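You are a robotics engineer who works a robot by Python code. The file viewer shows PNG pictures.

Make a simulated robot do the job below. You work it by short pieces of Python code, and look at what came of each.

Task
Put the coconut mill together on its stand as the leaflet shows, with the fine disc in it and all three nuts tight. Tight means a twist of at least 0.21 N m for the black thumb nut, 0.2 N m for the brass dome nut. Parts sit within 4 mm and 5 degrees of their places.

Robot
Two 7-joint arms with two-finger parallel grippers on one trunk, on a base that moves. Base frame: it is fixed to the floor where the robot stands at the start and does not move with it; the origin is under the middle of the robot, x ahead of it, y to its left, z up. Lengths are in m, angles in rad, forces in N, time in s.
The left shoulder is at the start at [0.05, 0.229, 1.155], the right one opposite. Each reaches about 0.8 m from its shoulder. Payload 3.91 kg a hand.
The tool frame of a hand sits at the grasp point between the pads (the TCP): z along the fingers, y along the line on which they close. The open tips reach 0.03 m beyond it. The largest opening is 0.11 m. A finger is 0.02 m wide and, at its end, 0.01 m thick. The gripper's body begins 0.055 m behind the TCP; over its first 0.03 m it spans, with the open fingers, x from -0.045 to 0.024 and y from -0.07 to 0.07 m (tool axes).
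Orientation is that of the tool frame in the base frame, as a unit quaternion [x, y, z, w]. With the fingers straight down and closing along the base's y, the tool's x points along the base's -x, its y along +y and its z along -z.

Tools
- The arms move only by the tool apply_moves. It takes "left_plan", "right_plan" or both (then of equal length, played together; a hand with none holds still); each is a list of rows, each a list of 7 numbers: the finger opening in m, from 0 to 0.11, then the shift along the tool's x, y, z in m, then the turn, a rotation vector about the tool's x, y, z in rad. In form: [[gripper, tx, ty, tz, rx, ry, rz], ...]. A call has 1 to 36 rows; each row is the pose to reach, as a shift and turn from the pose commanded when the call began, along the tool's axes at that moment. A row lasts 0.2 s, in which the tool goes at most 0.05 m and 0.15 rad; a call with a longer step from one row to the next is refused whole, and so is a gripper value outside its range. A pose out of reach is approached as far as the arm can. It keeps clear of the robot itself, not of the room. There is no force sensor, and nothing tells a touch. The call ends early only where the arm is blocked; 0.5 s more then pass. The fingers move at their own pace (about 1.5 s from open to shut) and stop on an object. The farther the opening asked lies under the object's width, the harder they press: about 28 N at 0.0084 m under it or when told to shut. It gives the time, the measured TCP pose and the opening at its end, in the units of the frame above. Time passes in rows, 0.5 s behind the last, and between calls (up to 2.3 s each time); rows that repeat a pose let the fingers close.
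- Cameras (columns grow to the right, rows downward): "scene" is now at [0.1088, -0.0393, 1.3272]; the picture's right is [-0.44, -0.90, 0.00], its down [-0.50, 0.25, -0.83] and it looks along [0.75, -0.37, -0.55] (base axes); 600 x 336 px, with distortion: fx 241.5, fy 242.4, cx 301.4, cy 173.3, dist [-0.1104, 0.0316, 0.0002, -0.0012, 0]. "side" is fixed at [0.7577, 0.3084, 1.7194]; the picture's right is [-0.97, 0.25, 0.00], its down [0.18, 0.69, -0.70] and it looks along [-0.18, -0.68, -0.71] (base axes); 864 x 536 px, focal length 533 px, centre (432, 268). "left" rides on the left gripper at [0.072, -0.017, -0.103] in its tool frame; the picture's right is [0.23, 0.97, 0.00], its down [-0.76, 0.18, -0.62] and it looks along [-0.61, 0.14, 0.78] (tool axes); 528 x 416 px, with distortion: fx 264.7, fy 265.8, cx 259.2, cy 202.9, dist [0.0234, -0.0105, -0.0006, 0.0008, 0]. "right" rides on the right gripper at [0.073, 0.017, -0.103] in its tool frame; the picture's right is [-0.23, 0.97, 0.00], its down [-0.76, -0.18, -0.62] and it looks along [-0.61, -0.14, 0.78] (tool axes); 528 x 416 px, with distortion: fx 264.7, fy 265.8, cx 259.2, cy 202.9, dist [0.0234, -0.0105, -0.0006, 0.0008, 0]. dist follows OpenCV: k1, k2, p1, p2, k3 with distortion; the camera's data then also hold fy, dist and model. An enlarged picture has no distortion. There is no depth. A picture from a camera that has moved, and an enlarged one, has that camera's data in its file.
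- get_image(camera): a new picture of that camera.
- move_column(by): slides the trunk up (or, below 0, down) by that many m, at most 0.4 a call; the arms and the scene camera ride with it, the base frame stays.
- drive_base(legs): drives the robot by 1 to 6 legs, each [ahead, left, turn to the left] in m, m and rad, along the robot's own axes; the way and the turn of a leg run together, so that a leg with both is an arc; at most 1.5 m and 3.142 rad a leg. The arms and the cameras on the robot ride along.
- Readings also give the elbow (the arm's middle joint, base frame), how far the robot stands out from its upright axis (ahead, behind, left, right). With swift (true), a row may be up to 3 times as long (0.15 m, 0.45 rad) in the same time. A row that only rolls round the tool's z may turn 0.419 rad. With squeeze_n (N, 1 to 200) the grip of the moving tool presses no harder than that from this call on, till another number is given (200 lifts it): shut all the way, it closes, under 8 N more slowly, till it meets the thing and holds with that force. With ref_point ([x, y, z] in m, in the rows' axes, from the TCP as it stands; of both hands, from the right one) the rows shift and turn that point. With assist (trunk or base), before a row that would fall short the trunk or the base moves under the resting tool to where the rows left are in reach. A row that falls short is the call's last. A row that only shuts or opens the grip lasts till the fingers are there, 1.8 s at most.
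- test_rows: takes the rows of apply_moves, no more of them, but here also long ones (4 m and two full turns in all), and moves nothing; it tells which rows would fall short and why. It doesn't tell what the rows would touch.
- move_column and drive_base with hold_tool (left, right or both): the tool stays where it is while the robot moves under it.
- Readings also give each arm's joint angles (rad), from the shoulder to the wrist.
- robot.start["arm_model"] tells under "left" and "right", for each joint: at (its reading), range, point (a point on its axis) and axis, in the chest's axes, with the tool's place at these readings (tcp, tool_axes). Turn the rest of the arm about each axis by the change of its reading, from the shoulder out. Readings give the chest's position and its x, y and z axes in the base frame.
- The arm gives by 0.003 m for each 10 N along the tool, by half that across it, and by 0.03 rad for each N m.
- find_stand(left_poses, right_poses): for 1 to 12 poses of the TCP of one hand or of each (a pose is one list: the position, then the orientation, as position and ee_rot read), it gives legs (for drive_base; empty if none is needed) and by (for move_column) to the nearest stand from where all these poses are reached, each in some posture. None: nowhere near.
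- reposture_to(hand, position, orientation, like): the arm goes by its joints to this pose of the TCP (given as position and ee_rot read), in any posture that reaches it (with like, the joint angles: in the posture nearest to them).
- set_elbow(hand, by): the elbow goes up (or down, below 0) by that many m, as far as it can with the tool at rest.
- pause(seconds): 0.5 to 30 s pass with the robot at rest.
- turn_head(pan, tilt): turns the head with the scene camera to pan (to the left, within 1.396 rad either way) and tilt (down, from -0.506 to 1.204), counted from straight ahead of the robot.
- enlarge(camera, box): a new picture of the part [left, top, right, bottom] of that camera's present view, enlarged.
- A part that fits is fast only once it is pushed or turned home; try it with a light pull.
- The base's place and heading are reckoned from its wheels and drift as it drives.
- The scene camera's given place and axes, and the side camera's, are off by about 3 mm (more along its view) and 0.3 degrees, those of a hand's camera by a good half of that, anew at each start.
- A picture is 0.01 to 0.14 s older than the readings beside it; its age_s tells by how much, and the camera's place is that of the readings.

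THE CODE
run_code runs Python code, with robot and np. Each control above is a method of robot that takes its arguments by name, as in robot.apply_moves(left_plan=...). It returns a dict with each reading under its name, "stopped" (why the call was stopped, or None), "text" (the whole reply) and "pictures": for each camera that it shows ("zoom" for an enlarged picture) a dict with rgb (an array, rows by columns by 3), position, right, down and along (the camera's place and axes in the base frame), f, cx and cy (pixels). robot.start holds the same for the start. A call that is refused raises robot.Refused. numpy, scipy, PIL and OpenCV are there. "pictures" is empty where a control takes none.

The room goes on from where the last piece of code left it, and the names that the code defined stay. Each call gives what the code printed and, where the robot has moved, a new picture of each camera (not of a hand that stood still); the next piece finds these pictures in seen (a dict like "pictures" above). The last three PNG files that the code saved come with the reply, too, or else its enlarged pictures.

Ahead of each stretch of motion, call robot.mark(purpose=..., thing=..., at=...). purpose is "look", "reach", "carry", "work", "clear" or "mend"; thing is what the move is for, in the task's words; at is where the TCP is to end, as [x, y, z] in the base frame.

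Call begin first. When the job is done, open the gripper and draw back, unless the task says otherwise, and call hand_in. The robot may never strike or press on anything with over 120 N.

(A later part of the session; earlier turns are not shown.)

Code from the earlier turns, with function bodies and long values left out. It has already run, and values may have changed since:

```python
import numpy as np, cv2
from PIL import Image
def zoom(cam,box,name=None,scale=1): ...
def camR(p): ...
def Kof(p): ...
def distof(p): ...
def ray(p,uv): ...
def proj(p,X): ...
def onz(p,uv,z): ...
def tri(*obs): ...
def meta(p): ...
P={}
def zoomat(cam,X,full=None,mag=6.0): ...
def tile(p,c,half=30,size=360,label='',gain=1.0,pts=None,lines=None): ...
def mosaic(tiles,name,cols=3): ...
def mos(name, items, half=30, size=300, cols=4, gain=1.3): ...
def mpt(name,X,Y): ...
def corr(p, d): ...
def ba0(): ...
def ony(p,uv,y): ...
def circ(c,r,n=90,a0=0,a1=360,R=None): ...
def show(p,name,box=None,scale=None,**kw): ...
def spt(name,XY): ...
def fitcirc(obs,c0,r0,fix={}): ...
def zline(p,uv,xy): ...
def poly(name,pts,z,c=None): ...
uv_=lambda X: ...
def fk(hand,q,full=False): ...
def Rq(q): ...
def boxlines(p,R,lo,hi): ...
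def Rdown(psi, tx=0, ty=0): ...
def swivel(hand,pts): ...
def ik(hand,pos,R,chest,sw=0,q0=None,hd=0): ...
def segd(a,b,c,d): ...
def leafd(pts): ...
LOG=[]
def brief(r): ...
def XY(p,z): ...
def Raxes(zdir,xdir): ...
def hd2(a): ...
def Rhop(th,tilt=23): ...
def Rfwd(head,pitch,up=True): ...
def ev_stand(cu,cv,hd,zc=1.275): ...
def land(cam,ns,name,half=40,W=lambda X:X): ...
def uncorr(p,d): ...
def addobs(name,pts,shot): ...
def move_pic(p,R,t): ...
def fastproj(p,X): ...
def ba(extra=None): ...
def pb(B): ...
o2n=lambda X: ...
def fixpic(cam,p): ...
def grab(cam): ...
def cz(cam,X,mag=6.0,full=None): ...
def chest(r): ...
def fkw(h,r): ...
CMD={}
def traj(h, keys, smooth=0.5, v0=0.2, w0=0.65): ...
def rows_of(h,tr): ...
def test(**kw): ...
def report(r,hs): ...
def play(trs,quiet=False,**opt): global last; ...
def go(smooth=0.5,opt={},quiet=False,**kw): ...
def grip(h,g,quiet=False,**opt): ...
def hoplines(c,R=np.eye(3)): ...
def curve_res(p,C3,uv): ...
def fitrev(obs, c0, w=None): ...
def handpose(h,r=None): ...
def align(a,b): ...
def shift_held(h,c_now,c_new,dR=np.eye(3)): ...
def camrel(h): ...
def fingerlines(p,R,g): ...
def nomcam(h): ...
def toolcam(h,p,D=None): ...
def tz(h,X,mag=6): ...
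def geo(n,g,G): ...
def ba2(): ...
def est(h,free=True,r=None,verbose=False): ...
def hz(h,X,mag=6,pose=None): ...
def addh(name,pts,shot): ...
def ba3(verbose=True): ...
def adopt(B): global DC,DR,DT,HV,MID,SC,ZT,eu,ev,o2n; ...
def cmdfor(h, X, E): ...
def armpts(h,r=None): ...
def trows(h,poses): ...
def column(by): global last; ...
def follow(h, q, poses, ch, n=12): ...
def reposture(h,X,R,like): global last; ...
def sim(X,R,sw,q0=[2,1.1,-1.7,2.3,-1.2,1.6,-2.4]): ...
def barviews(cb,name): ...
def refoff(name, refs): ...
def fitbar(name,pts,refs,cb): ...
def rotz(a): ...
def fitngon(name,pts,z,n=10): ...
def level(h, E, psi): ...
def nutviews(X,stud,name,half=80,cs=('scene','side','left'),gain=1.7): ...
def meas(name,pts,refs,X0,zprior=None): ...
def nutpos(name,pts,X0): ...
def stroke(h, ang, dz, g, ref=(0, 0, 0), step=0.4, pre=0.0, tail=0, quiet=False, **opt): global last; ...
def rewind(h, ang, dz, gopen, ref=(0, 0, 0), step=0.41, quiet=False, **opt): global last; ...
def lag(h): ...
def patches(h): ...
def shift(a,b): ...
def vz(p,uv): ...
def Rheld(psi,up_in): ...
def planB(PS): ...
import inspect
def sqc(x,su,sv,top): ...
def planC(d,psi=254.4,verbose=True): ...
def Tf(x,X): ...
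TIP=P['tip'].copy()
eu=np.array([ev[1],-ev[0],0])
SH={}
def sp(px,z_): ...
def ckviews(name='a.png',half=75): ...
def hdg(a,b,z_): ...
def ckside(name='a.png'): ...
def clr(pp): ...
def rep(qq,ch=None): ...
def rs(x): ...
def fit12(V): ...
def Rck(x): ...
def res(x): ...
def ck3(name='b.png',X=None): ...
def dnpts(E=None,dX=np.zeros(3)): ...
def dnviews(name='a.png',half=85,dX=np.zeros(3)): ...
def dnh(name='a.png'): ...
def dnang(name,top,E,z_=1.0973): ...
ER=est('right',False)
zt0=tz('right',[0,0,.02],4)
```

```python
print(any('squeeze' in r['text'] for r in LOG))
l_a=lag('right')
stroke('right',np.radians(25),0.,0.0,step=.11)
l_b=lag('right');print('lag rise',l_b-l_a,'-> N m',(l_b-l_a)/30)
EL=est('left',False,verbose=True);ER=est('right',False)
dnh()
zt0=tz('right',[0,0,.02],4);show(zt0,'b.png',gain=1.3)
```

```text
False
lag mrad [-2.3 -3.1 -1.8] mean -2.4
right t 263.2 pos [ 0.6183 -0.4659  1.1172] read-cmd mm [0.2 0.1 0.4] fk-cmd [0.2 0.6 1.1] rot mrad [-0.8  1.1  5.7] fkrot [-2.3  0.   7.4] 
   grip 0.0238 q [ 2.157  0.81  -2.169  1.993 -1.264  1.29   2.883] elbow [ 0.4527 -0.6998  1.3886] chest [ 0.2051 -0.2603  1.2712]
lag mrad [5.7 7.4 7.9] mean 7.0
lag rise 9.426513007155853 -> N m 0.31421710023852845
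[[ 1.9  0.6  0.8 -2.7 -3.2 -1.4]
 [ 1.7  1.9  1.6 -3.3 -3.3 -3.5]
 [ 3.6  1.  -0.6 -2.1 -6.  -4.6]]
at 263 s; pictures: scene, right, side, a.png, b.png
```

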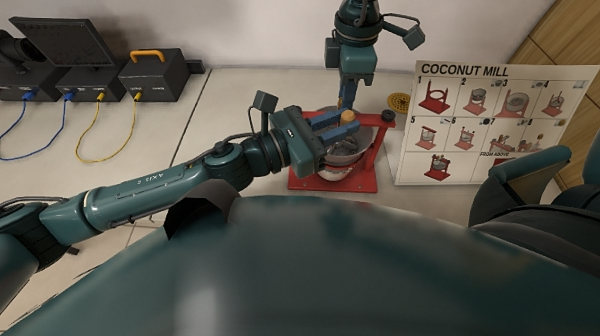

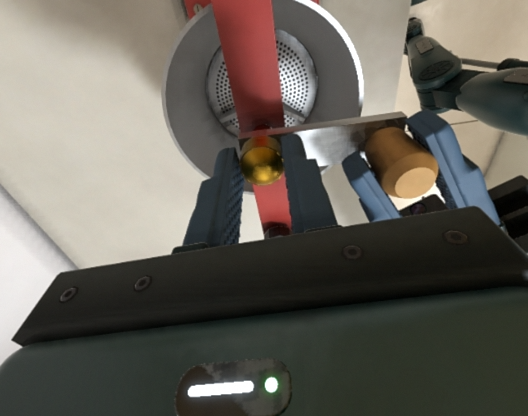

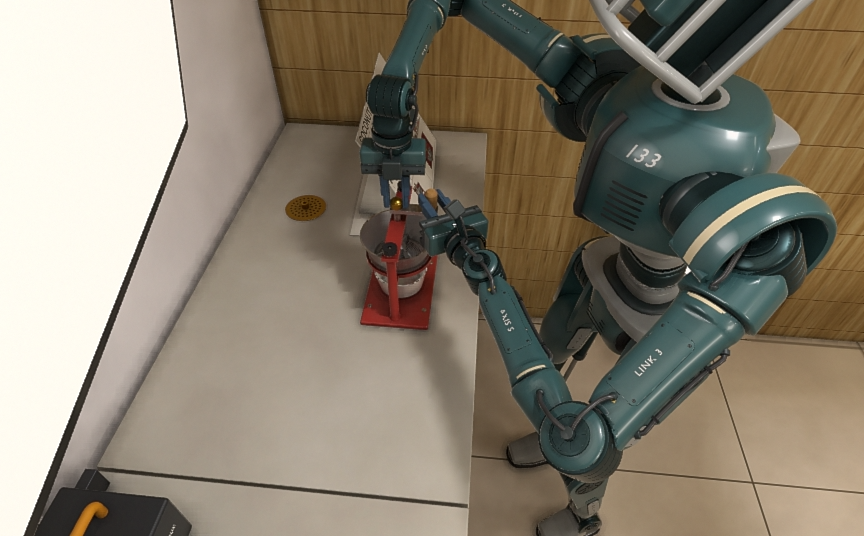

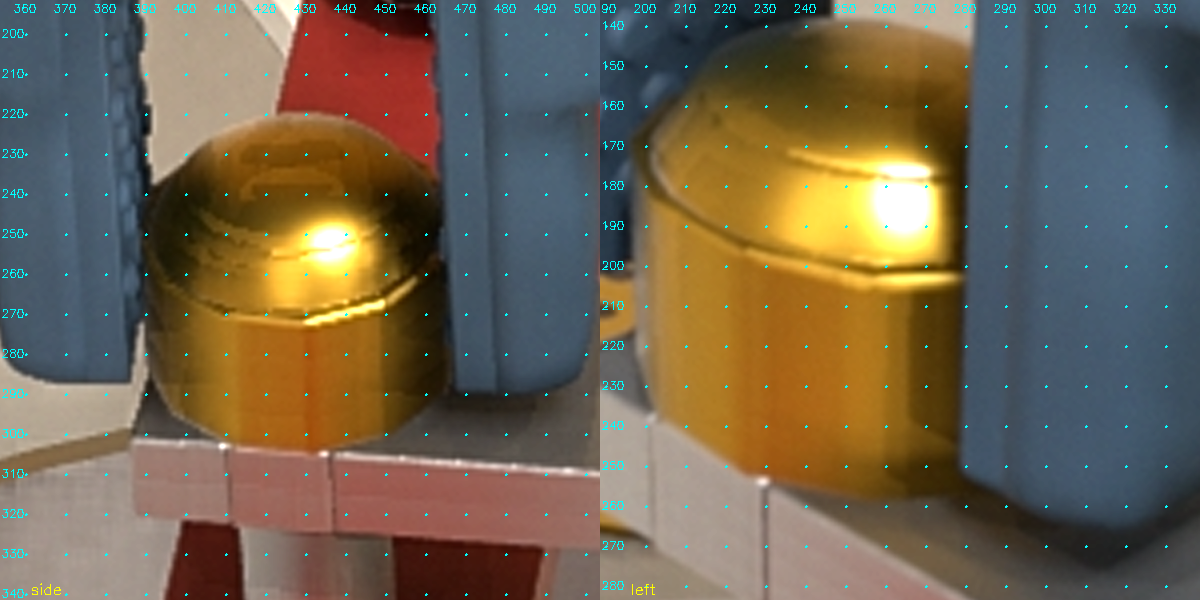

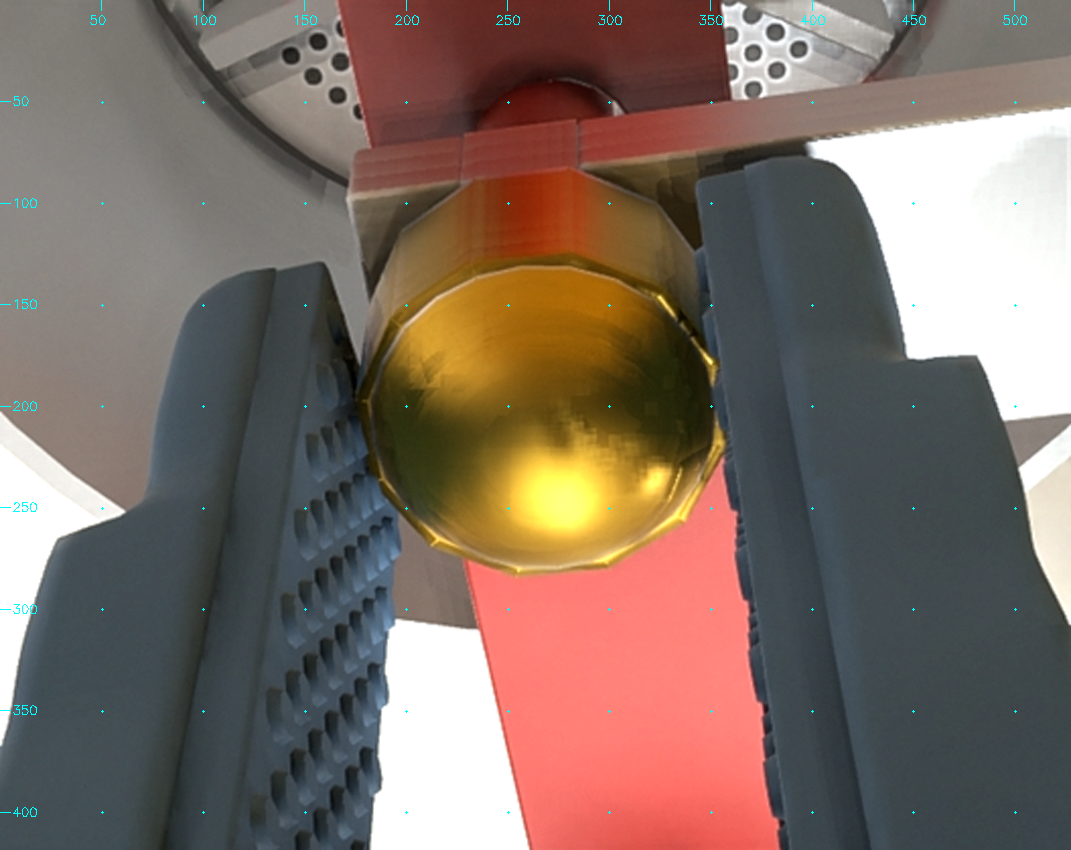

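```python
robot.mark(purpose='clear',thing='brass dome nut',at=[0.56,-0.60,1.23])
grip('right',.033,quiet=True);l_c=lag('right');print('spring back',l_b-l_c,'mrad ->',(l_b-l_c)/30,'N m')
print(CMD['left'][0],CMD['right'][0])
pl,Rl=CMD['left'];pr,Rr=CMD['right']
kr=[dict(p=pr+[0,0,.065],g=.033,v=.15),dict(p=[.56,-.60,1.23],g=.06,v=.18)]
kl=[dict(t=.75),dict(g=.04,t=.55),dict(p=pl-Rl[:,2]*.06,g=.04,v=.12),dict(p=[.53,-.20,1.14],g=.06,v=.18)]
test(right=kr,left=kl)
```

```text
lag mrad [-2.7 -1.3 -0.4] mean -1.5
spring back 8.440673587309366 mrad -> 0.28135578624364554 N m
[ 0.5524 -0.4246  1.1071] [ 0.6181 -0.466   1.1168]
17 rows: every row is in reach
at 264 s; pictures: scene, right, side
```

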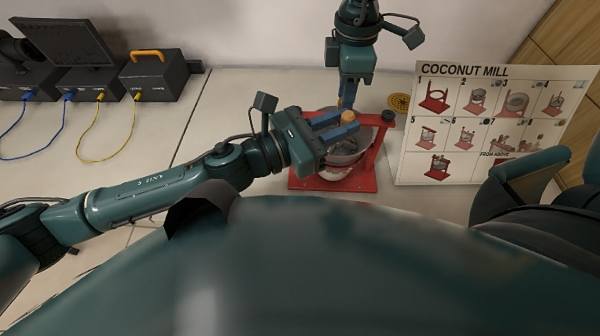

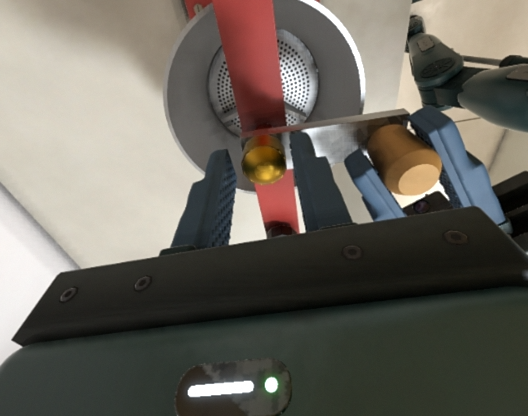

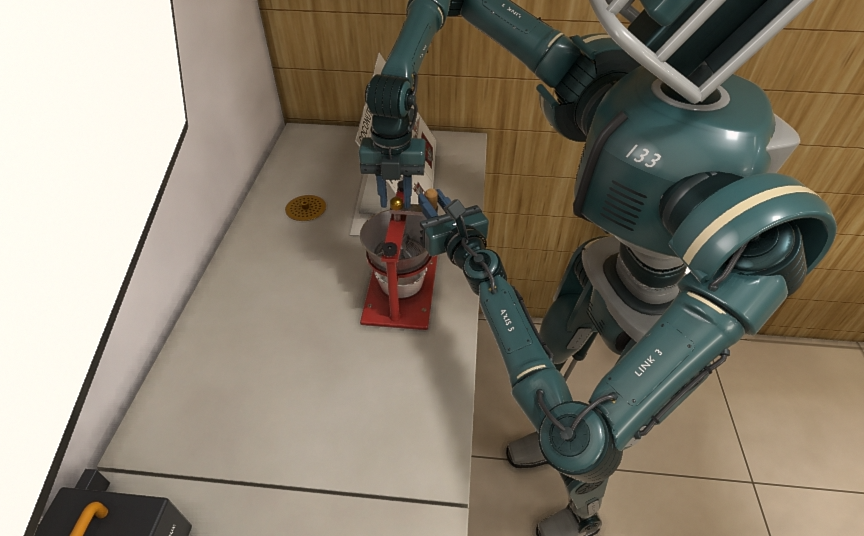

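```python
ER=est('right');Q=XY(TIP,.97)
z=hz('right',Q+[0,0,0],3.2,ER);show(z,'a.png',gain=1.3,pts=proj(z,[XY(TIP,zz)+hd2(a)*.037 for a in (250.8,10.8,130.8) for zz in (.965,.975)]))
z=cz('scene',Q,6);show(z,'b.png',gain=1.5,pts=proj(z,[XY(TIP,zz)+hd2(a)*.037 for a in (250.8,10.8,130.8) for zz in (.965,.975)]))
print(P['hubseat'],P['rotor'])
```

```text
[ 0.6185 -0.4649  0.9725] [ 0.7291 -0.9489  0.9979]
at 264 s; pictures: a.png, b.png
```

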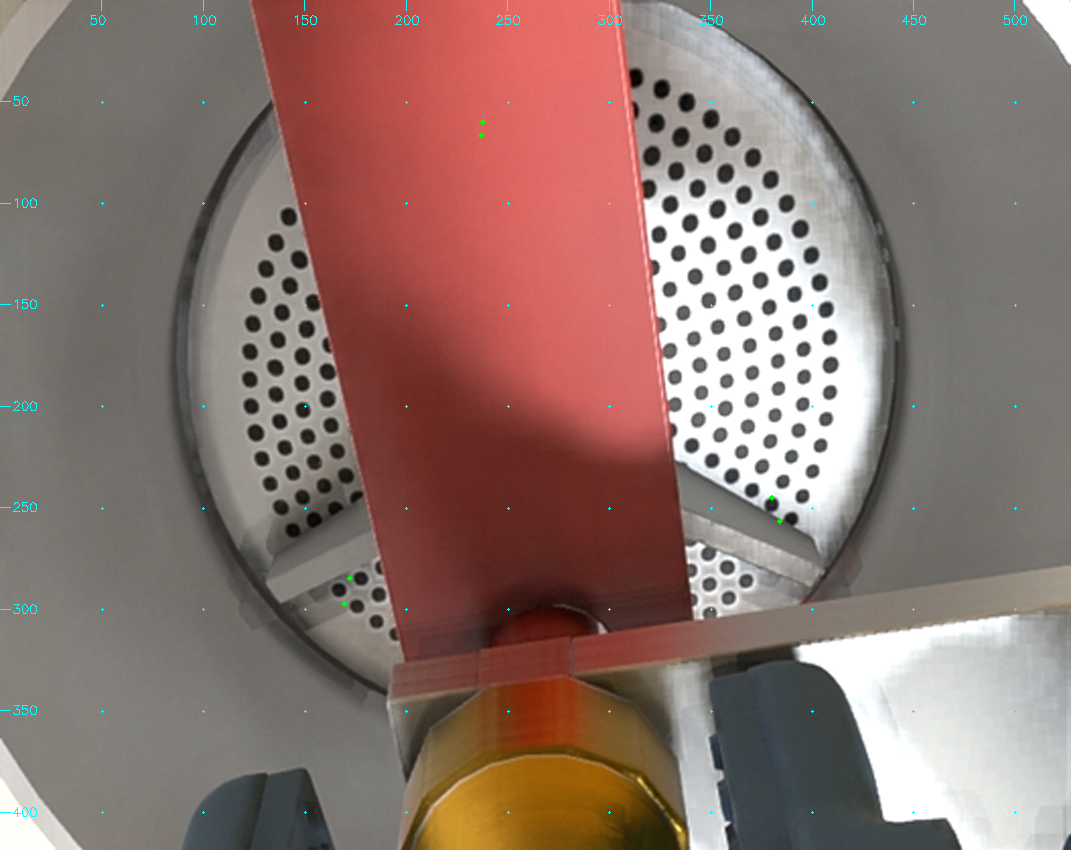

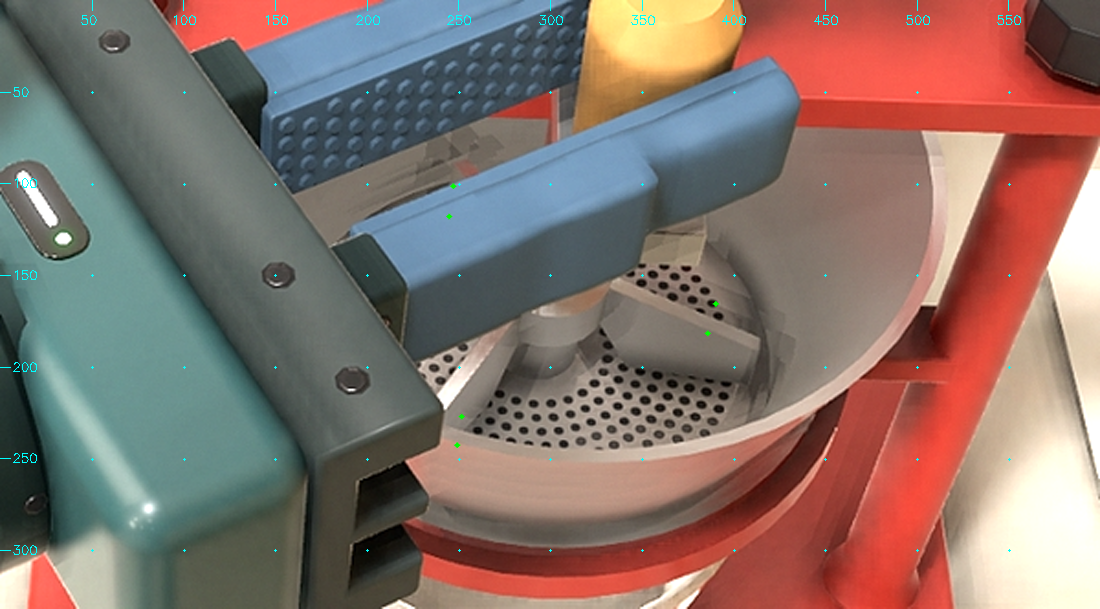

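```python
def bladehead(p,uv1,uv2,z1,z2):
    A=onz(p,np.array(uv1,float),z1);B=onz(p,np.array(uv2,float),z2);d=B-A
    return round(np.degrees(np.arctan2(d[1],d[0]))%120,1),round(np.degrees(np.arctan2(B[1]-TIP[1],B[0]-TIP[0]))%120,1),round(np.linalg.norm((B-TIP)[:2]),4)
# blade tip centre: triangulate now
pa=SH['a.png'][0];pb=SH['b.png'][0]
for zz in (.975,.98,.985):
    print(zz,bladehead(pa,spt('a.png',(378,544))[1],spt('a.png',(274,591))[1],zz+.004,zz),bladehead(pa,spt('a.png',(688,522))[1],spt('a.png',(815,573))[1],zz+.004,zz),bladehead(pb,spt('b.png',(615,284))[1],spt('b.png',(757,343))[1],zz+.004,zz))
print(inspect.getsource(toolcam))
def oldcam(t):
    r=[x for x in LOG if abs(x['time_s']-t)<.06][-1];return move_pic(toolcam('right'),Rq(r['right_ee_rot']),np.array(r['right_position']))
print([ (r['time_s'],list(r['pictures'].keys())) for r in LOG[-14:]])
for t,a,b in ((259.8,(265,78),(269,27)),(261.9,(244,97),(214,97)),(224.7,(275,95),(307,87)),(228.3,(232,110),(219,117))):
    print(t,bladehead(oldcam(t),a,b,.984,.98))
```

```text
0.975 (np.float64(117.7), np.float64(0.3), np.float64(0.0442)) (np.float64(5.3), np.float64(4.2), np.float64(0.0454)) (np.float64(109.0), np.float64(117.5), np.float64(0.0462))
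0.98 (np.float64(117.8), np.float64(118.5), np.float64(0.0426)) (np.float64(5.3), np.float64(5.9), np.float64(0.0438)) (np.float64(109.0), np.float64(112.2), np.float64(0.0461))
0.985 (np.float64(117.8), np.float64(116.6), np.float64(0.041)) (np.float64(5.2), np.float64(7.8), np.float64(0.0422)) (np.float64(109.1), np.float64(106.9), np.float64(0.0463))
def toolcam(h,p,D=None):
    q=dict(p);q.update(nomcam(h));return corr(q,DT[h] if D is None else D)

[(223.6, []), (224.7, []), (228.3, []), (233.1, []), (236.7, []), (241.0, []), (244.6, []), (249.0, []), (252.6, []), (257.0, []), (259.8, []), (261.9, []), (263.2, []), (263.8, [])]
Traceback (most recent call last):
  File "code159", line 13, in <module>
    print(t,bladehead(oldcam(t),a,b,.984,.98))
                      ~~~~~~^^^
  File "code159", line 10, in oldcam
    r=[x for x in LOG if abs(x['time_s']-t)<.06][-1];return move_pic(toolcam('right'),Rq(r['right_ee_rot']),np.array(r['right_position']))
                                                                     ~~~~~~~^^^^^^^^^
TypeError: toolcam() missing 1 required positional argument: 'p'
at 264 s; pictures: none, as the robot has not moved
```

```python
pf=grab('right')
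def oldcam(t):
    r=[x for x in LOG if abs(x['time_s']-t)<.06][-1];return move_pic(toolcam('right',pf),Rq(r['right_ee_rot']),np.array(r['right_position']))
for t,a,b in ((259.8,(265,78),(269,27)),(261.9,(244,97),(214,97)),(224.7,(275,95),(307,87)),(228.3,(232,110),(219,117)),(263.8,(238,113),(221,121))):
    print(t,bladehead(oldcam(t),a,b,.977,.973))
z=hz('right',XY(TIP,.975)+hd2(1.5)*.035,6,ER);z2=hz('right',XY(TIP,.975)+hd2(121.5)*.035,6,ER);z3=cz('scene',XY(TIP,.975)+hd2(241.5)*.03)
z4=hz('right',XY(TIP,1.092),5,ER)
mos('c.png',[('r1',z,(264,208)),('r2',z2,(264,208)),('sc',z3,proj(z3,XY(TIP,.975)+hd2(241.5)*.03)),('nut',z4,proj(z4,XY(TIP,1.092)))],half=130,size=600,cols=2,gain=1.4)
```

```text
259.8 (np.float64(5.8), np.float64(3.5), np.float64(0.0506))
261.9 (np.float64(117.4), np.float64(114.9), np.float64(0.0431))
224.7 (np.float64(11.0), np.float64(9.1), np.float64(0.0414))
228.3 (np.float64(7.1), np.float64(2.7), np.float64(0.0455))
263.8 (np.float64(117.9), np.float64(119.2), np.float64(0.0458))
at 264 s; pictures: c.png
```

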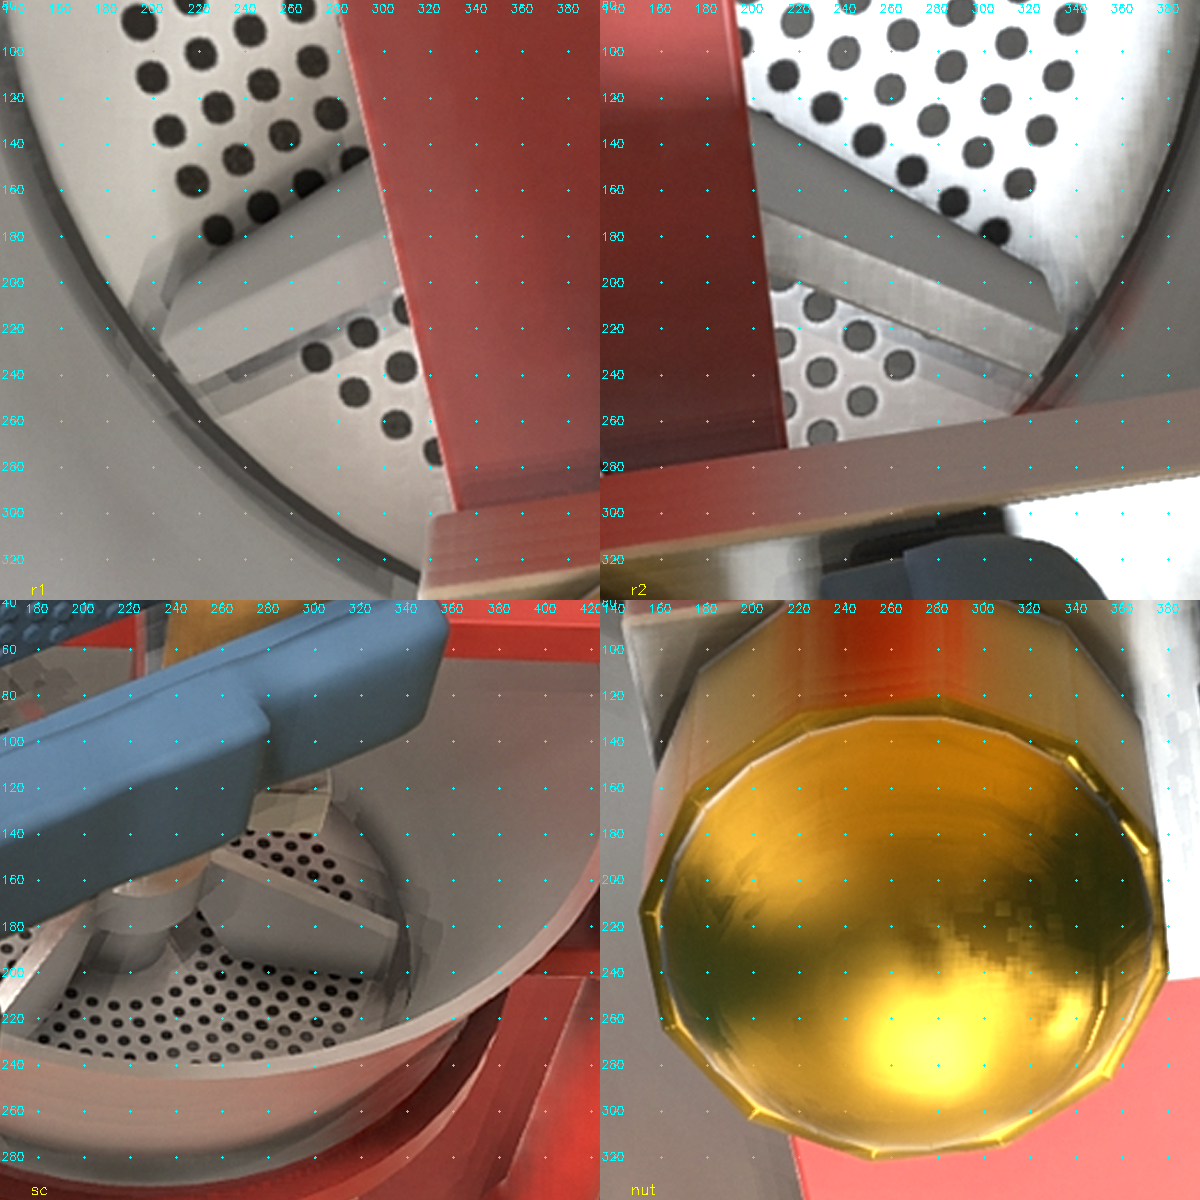

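```python
def rotorview(name='a.png'):
    global ER
    ER=est('right',False)
    it=[]
    for a in (5,125):
        X=XY(TIP,.972)+hd2(a)*.035;z=hz('right',X,5,ER);it.append(('r%d'%a,z,proj(z,X),proj(z,[XY(TIP,.972)+hd2(a+d)*.0455 for d in(-5,0,5)])))
    X=XY(TIP,.972)+hd2(245)*.03;z=cz('scene',X);it.append(('sc',z,proj(z,X),proj(z,[XY(TIP,.972)+hd2(245+d)*.0455 for d in(-5,0,5)])))
    X=XY(TIP,1.093);z=hz('right',X,4.5,ER);it.append(('nut',z,proj(z,X)))
    mos(name,it,half=125,size=560,cols=2,gain=1.4)
def mang(name,pts,z_=1.0973): return fit12(np.array([onz(*mpt(name,*q_)[1:],z_) for q_ in pts]))
mang('c.png',[(802,712),(942,698),(1073,748),(1154,848),(1168,972),(1112,1078),(1003,1147),(873,1160),(751,1119),(665,1030),(640,913),(690,795)])
for a,b in (((162,336),(180,386)),((1064,336),(1040,380))):
    l,p,u1=mpt('c.png',*a);u2=mpt('c.png',*b)[2];B=onz(p,(u1+u2)/2,.972)-TIP;print(np.degrees(np.arctan2(B[1],B[0]))%120,np.linalg.norm(B[:2]))
robot.mark(purpose='work',thing='brass dome nut',at=[0.618,-0.466,1.1168])
rewind('right',np.radians(16),0.,.033)
l0=lag('right')
stroke('right',np.radians(-7.5),0.,0.0,step=.045)
l1=lag('right');print('reverse twist',(l1-l0)/30)
EL=est('left',False,verbose=True)
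rotorview()
```

```text
[ 0.6174 -0.4656  0.0123] vertex 22.8 res 0.21
1.1280347842504432 0.04558769065399984
2.673900167536914 0.047099144692065865
right t 265.3 pos [ 0.6198 -0.4668  1.1166] read-cmd mm [ 1.7 -0.8 -0.2] fk-cmd [-0.   0.8  1. ] rot mrad [-2.5 -0.9  0.5] fkrot [-0.2 -1.2  3.5] 
   grip 0.0225 q [ 2.133  0.822 -2.138  1.995 -1.279  1.307  2.615] elbow [ 0.4511 -0.7041  1.3784] chest [ 0.2051 -0.2605  1.2712]
lag mrad [0.5 3.5 6.2] mean 3.4
right t 266.5 pos [ 0.62   -0.4671  1.1167] read-cmd mm [ 1.9 -1.1 -0.1] fk-cmd [ 1.2 -0.9 -0.2] rot mrad [  3.    1.8 -11.6] fkrot [  0.8   1.2 -14. ] 
   grip 0.0225 q [ 2.138  0.82  -2.143  1.991 -1.272  1.306  2.496] elbow [ 0.4545 -0.702   1.3845] chest [ 0.2058 -0.2619  1.2693]
lag mrad [-11.6 -14.  -11.7] mean -12.4
reverse twist -0.5261391607637952
[[ 1.1 -0.2  0.  -2.7 -3.3  4.8]
 [ 1.7 -0.7  0.3 -3.8 -4.2  5.5]
 [ 1.3  1.  -1.1 -0.8 -4.5  3.1]]
at 267 s; pictures: scene, right, left, side, a.png
```

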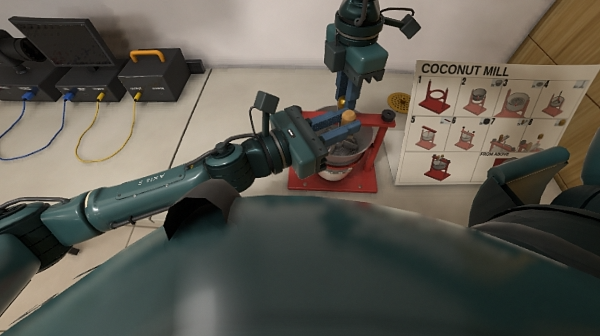

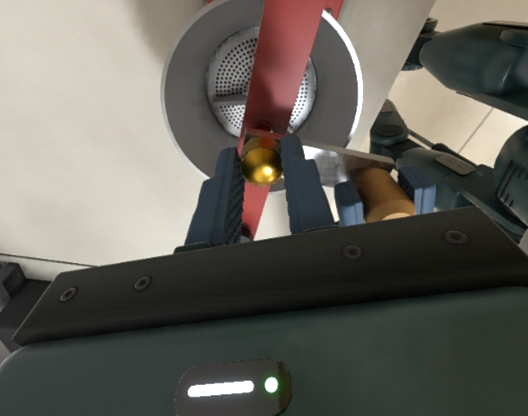

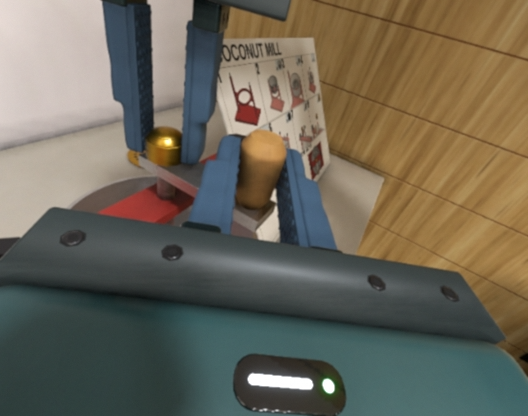

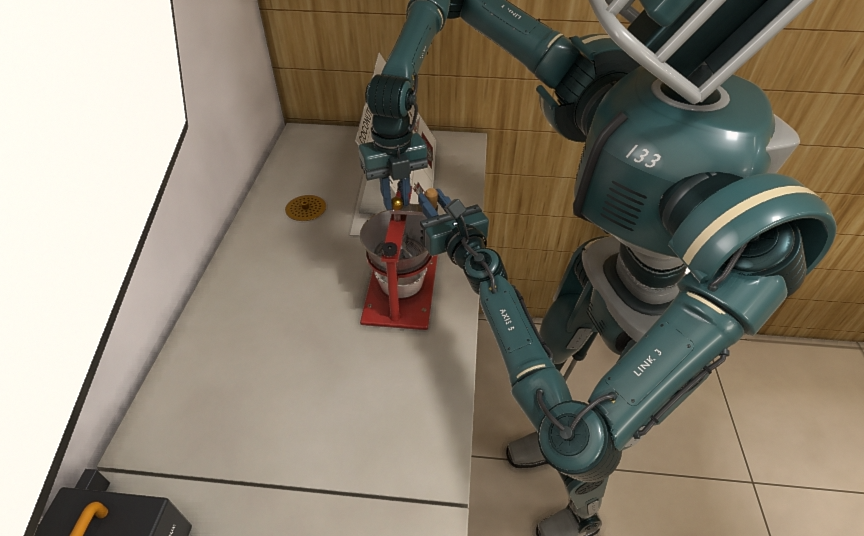

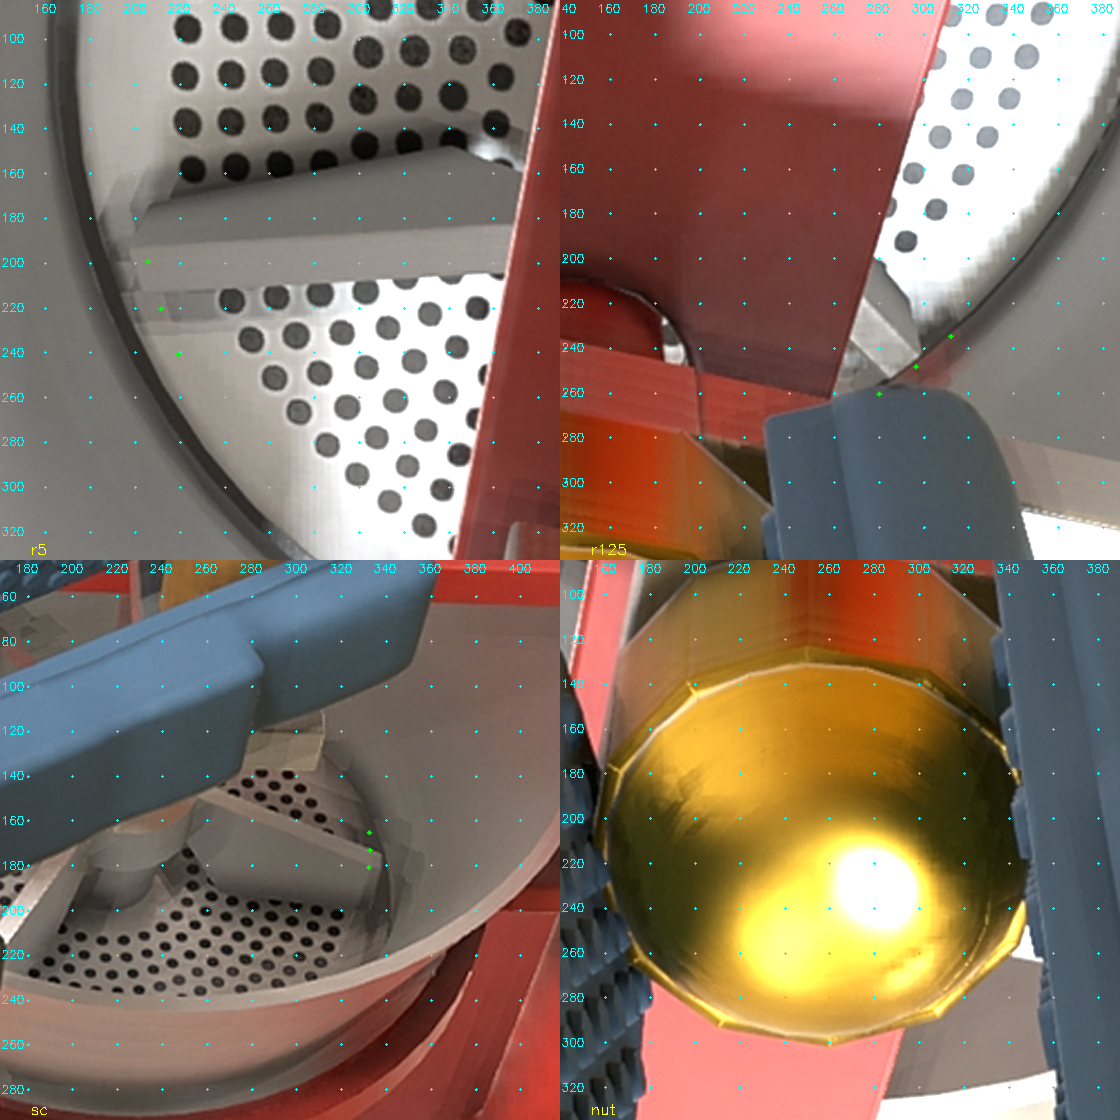

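```python
mang('a.png',[(808,645),(928,677),(690,689),(611,770),(635,961),(718,1027),(831,1047),(943,1017),(1021,947),(1020,772)])
l,p,u1=mpt('a.png',131,246);u2=mpt('a.png',131,291)[2];B=onz(p,(u1+u2)/2,.972)-TIP;print(np.degrees(np.arctan2(B[1],B[0]))%120,np.linalg.norm(B[:2]))
l,p,u1=mpt('a.png',921,355);u2=mpt('a.png',888,385)[2];B=onz(p,(u1+u2)/2,.972)-TIP;print(np.degrees(np.arctan2(B[1],B[0]))%120,np.linalg.norm(B[:2]))
print(np.degrees(np.arctan2(ER[1][1,0],ER[1][0,0]))%360)
dnh('b.png')
z=hz('right',XY(TIP,1.084)-eu*.03,2.6,ER);show(z,'c.png',gain=1.3)
```

```text
[ 0.6189 -0.4662  0.0122] vertex 25.4 res 1.18
0.515485451265521 0.047004458839433536
3.815219251505468 0.0451257247515464
275.7889909773077
at 267 s; pictures: b.png, c.png
```

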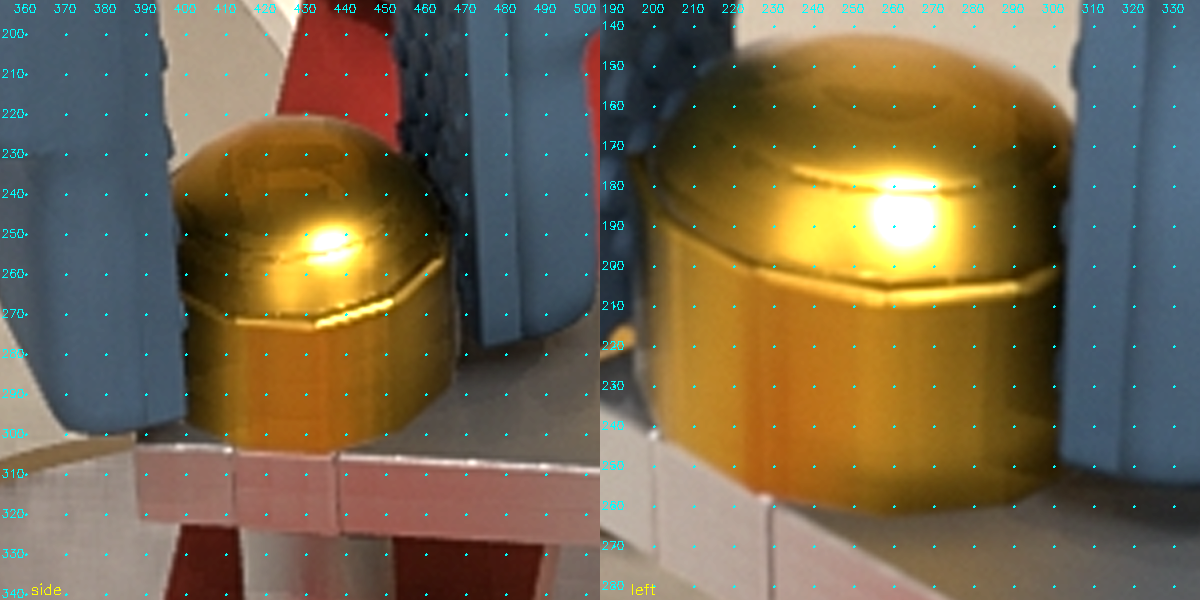

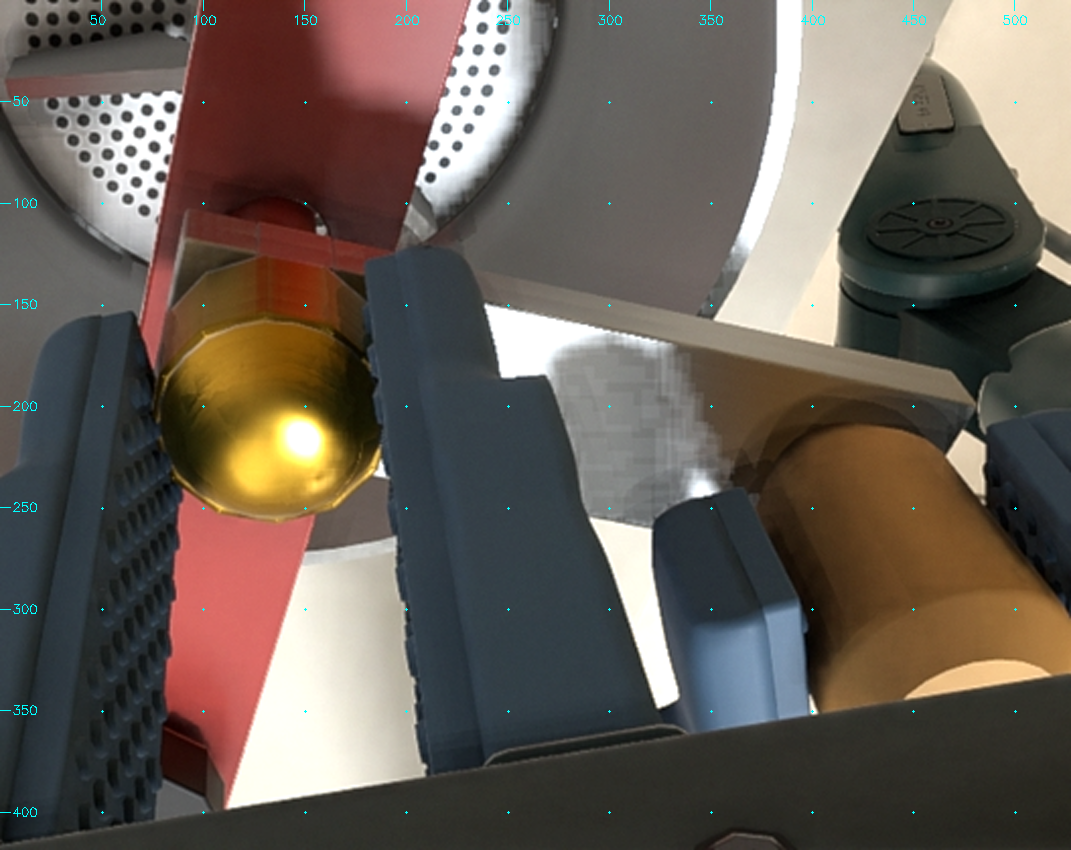

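```python
robot.mark(purpose='mend',thing='crank',at=[0.618,-0.466,1.117])
stroke('right',np.radians(-112),-.0002,0.0,step=.25)
l1=lag('right')
EL=est('left',False,verbose=True)
rotorview();print(np.degrees(np.arctan2(ER[1][1,0],ER[1][0,0]))%360)
dnh('b.png')
```

```text
right t 268.8 pos [ 0.618  -0.4648  1.1175] read-cmd mm [-0.1  1.2  0.5] fk-cmd [-0.7  0.8  0.6] rot mrad [ 6.6  1.9 -2.1] fkrot [ 8.2  2.  -2.9] 
   grip 0.0238 q [ 2.016  0.864 -1.997  1.993 -1.335  1.384  0.555] elbow [ 0.4546 -0.7101  1.3556] chest [ 0.2043 -0.2612  1.2727]
lag mrad [-2.1 -2.9 -1.9] mean -2.3
[[ 1.2 -0.7  0.1 -1.8 -2.2 -2.3]
 [-0.3 -0.6  0.  -1.5 -1.2 -4.3]
 [ 1.3 -0.5 -1.1 -1.4 -4.1 -4.6]]
28.3680945329979
at 269 s; pictures: scene, right, left, side, a.png, b.png
```

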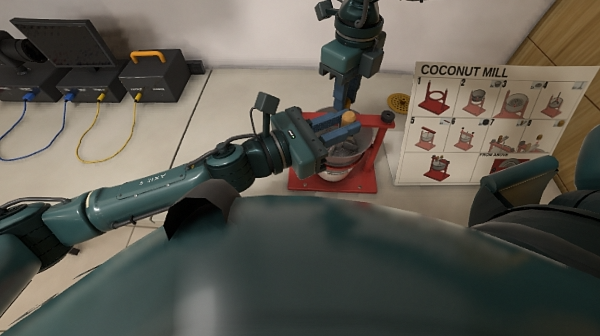

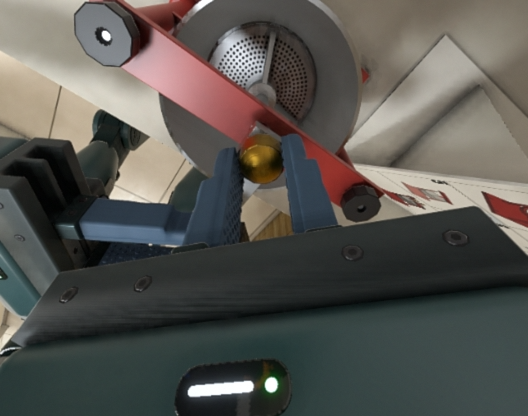

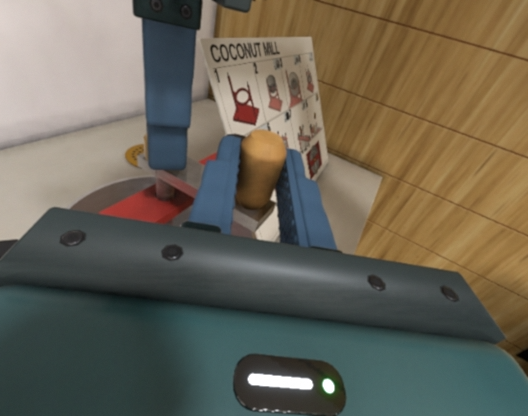

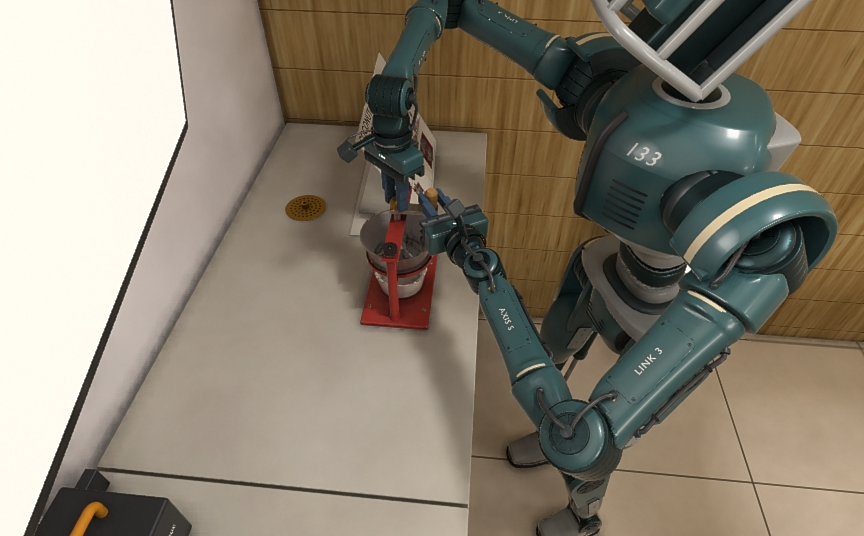

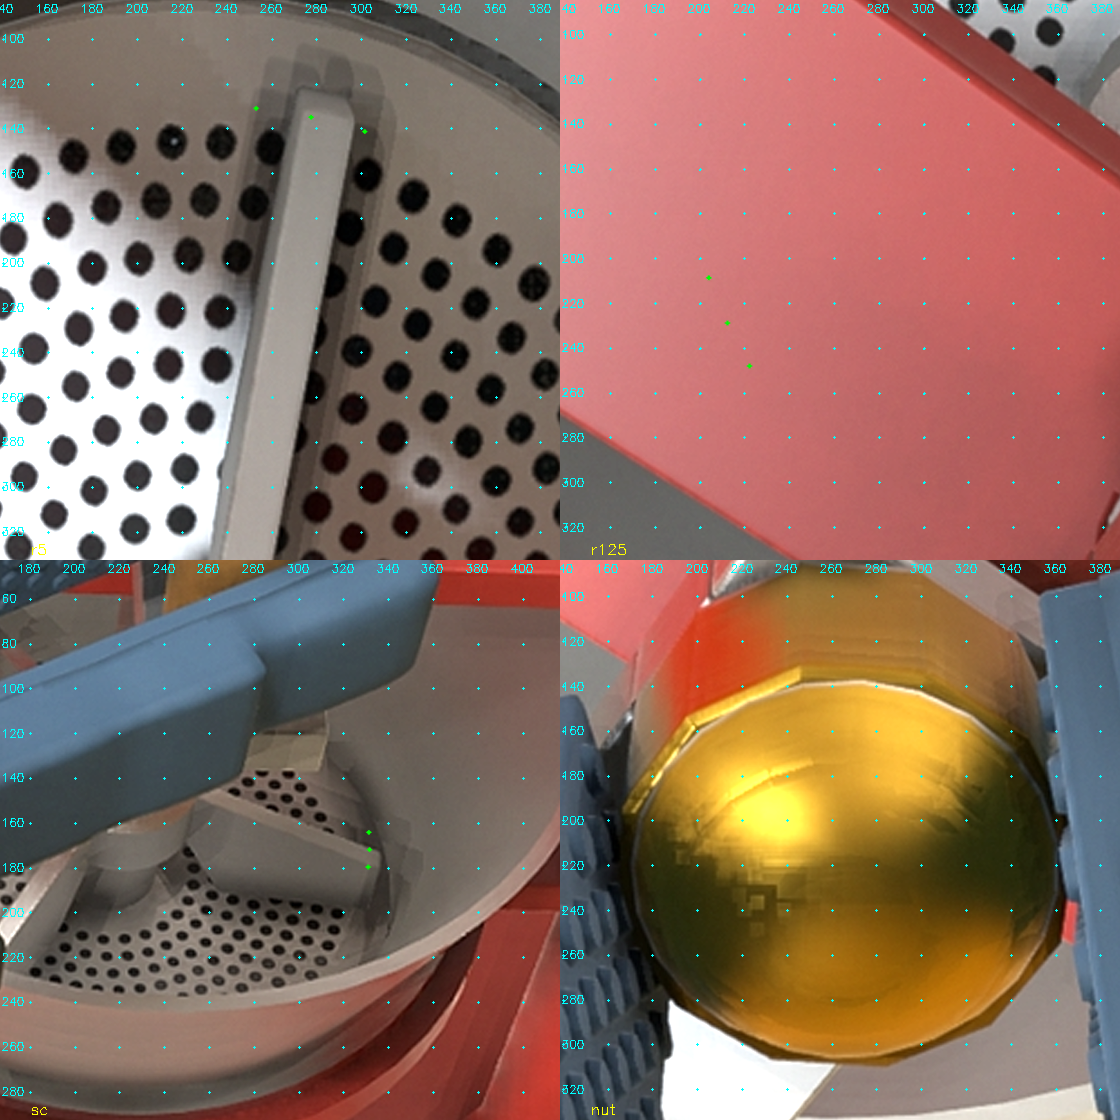

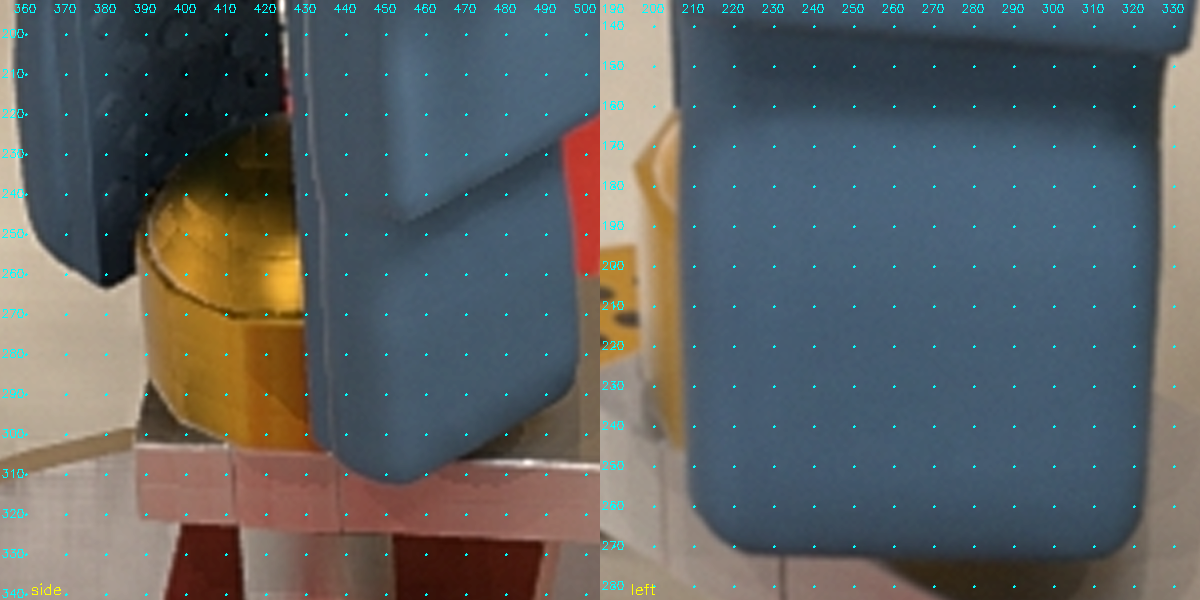

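```python
import os,glob
print(os.getcwd());fs=sorted(glob.glob('*'),key=os.path.getmtime);print(len(fs),fs[-40:])
mang('a.png',[(801,667),(917,670),(690,719),(622,812),(678,1005),(776,1061),(890,1066),(994,1024),(1020,727)])
```

```text
/workdir/runs/start0
6 ['now.json', 'printed.txt', 'c.png', 'a.png', 'b.png', 'pics']
[ 0.6184 -0.465   0.0125] vertex 27.4 res 0.44
at 269 s; pictures: none, as the robot has not moved
```

```python
fs=sorted(glob.glob('pics/*.png'),key=os.path.getmtime);print(len(fs))
for f_ in fs[-75:]:
    im=Image.open(f_);print(os.path.basename(f_),im.size,end='; ')
```

```text
939
762_right.png (528, 416); 267_zoom.png (600, 332); 763_side.png (864, 536); 228_scene.png (600, 336); 034_zoom.png (864, 536); 217_zoom.png (528, 419); 229_right.png (528, 416); 133_left.png (528, 416); 002_zoom.png (600, 332); 139_side.png (864, 536); 151_left.png (528, 416); 162_zoom.png (528, 419); 457_scene.png (600, 336); 601_scene.png (600, 336); 210_zoom.png (864, 536); 324_zoom.png (528, 419); 156_left.png (528, 416); 279_zoom.png (528, 419); 502_right.png (528, 416); 054_zoom.png (600, 332); 085_zoom.png (600, 332); 619_scene.png (600, 336); 242_scene.png (600, 336); 588_zoom.png (600, 332); 678_right.png (528, 416); 782_right.png (528, 416); 019_zoom.png (600, 332); 560_zoom.png (600, 332); 026_zoom.png (600, 332); 355_zoom.png (864, 536); 387_zoom.png (528, 419); 264_scene.png (600, 336); 419_right.png (528, 416); 601_right.png (528, 416); 386_zoom.png (528, 419); 736_side.png (864, 536); 458_scene.png (600, 336); 185_scene.png (600, 336); 015_zoom.png (600, 332); 477_scene.png (600, 336); 178_zoom.png (528, 419); 600_zoom.png (600, 332); 539_left.png (528, 416); 354_side.png (864, 536); 644_zoom.png (528, 419); 521_side.png (864, 536); 463_right.png (528,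 416); 231_zoom.png (528, 419); 397_left.png (528, 416); 661_right.png (528, 416); 305_zoom.png (864, 536); 125_left.png (528, 416); 447_right.png (528, 416); 158_side.png (864, 536); 394_zoom.png (864, 536); 724_zoom.png (528, 419); 758_scene.png (600, 336); 688_side.png (864, 536); 696_right.png (528, 416); 357_side.png (864, 536); 377_scene.png (600, 336); 492_side.png (864, 536); 203_left.png (528, 416); 545_zoom.png (600, 332); 000_side.png (864, 536); 814_scene.png (600, 336); 530_right.png (528, 416); 502_scene.png (600, 336); 719_side.png (864, 536); 294_zoom.png (864, 536); 723_zoom.png (528, 419); 488_right.png (528, 416); 640_zoom.png (528, 419); 031_zoom.png (864, 536); 445_scene.png (600, 336);
at 269 s; pictures: none, as the robot has not moved
```

```python
fs=sorted(glob.glob('pics/*_zoom.png'));sz=[f_ for f_ in fs if Image.open(f_).size==(864,536)];print(sz[-12:])
ims=[np.array(Image.open(f_).convert('RGB')) for f_ in sz[-8:]]
import cv2
T=[]
for f_,im in zip(sz[-8:],ims):
    t=cv2.resize(im[205:330,375:485],None,fx=3.6,fy=3.6,interpolation=cv2.INTER_CUBIC);t=np.clip(t*1.4,0,255).astype(np.uint8).copy()
    cv2.putText(t,f_[5:8],(5,20),0,.7,(255,255,0),2);T.append(t)
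Image.fromarray(np.vstack([np.hstack(T[:4]),np.hstack(T[4:])])).save('c.png')
# vertical profile of the prism's top edge and the plate's edge at fixed columns
for f_,im in zip(sz[-8:],ims):
    g=im.astype(float).mean(2);o=[]
    for x in (400,405,410):
        col=g[:,x-1:x+2].mean(1);seg=col[255:278];i=np.argmin(seg[1:-1]-(seg[:-2]+seg[2:])/2)+1
        den=seg[i-1]-2*seg[i]+seg[i+1];o.append(round(255+i+(seg[i-1]-seg[i+1])/2/den,2))
    print(f_,o)
```

```text
['pics/690_zoom.png', 'pics/699_zoom.png', 'pics/708_zoom.png', 'pics/720_zoom.png', 'pics/727_zoom.png', 'pics/737_zoom.png', 'pics/745_zoom.png', 'pics/755_zoom.png', 'pics/764_zoom.png', 'pics/774_zoom.png', 'pics/805_zoom.png', 'pics/818_zoom.png']
pics/727_zoom.png [np.float64(267.66), np.float64(259.59), np.float64(261.52)]
pics/737_zoom.png [np.float64(259.74), np.float64(264.78), np.float64(266.58)]
pics/745_zoom.png [np.float64(263.58), np.float64(266.76), np.float64(268.05)]
pics/755_zoom.png [np.float64(265.18), np.float64(267.02), np.float64(268.7)]
pics/764_zoom.png [np.float64(267.12), np.float64(265.1), np.float64(272.52)]
pics/774_zoom.png [np.float64(256.01), np.float64(267.21), np.float64(268.98)]
pics/805_zoom.png [np.float64(275.41), np.float64(266.2), np.float64(268.72)]
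pics/818_zoom.png [np.float64(265.49), np.float64(267.97), np.float64(269.53)]
at 269 s; pictures: c.png
```

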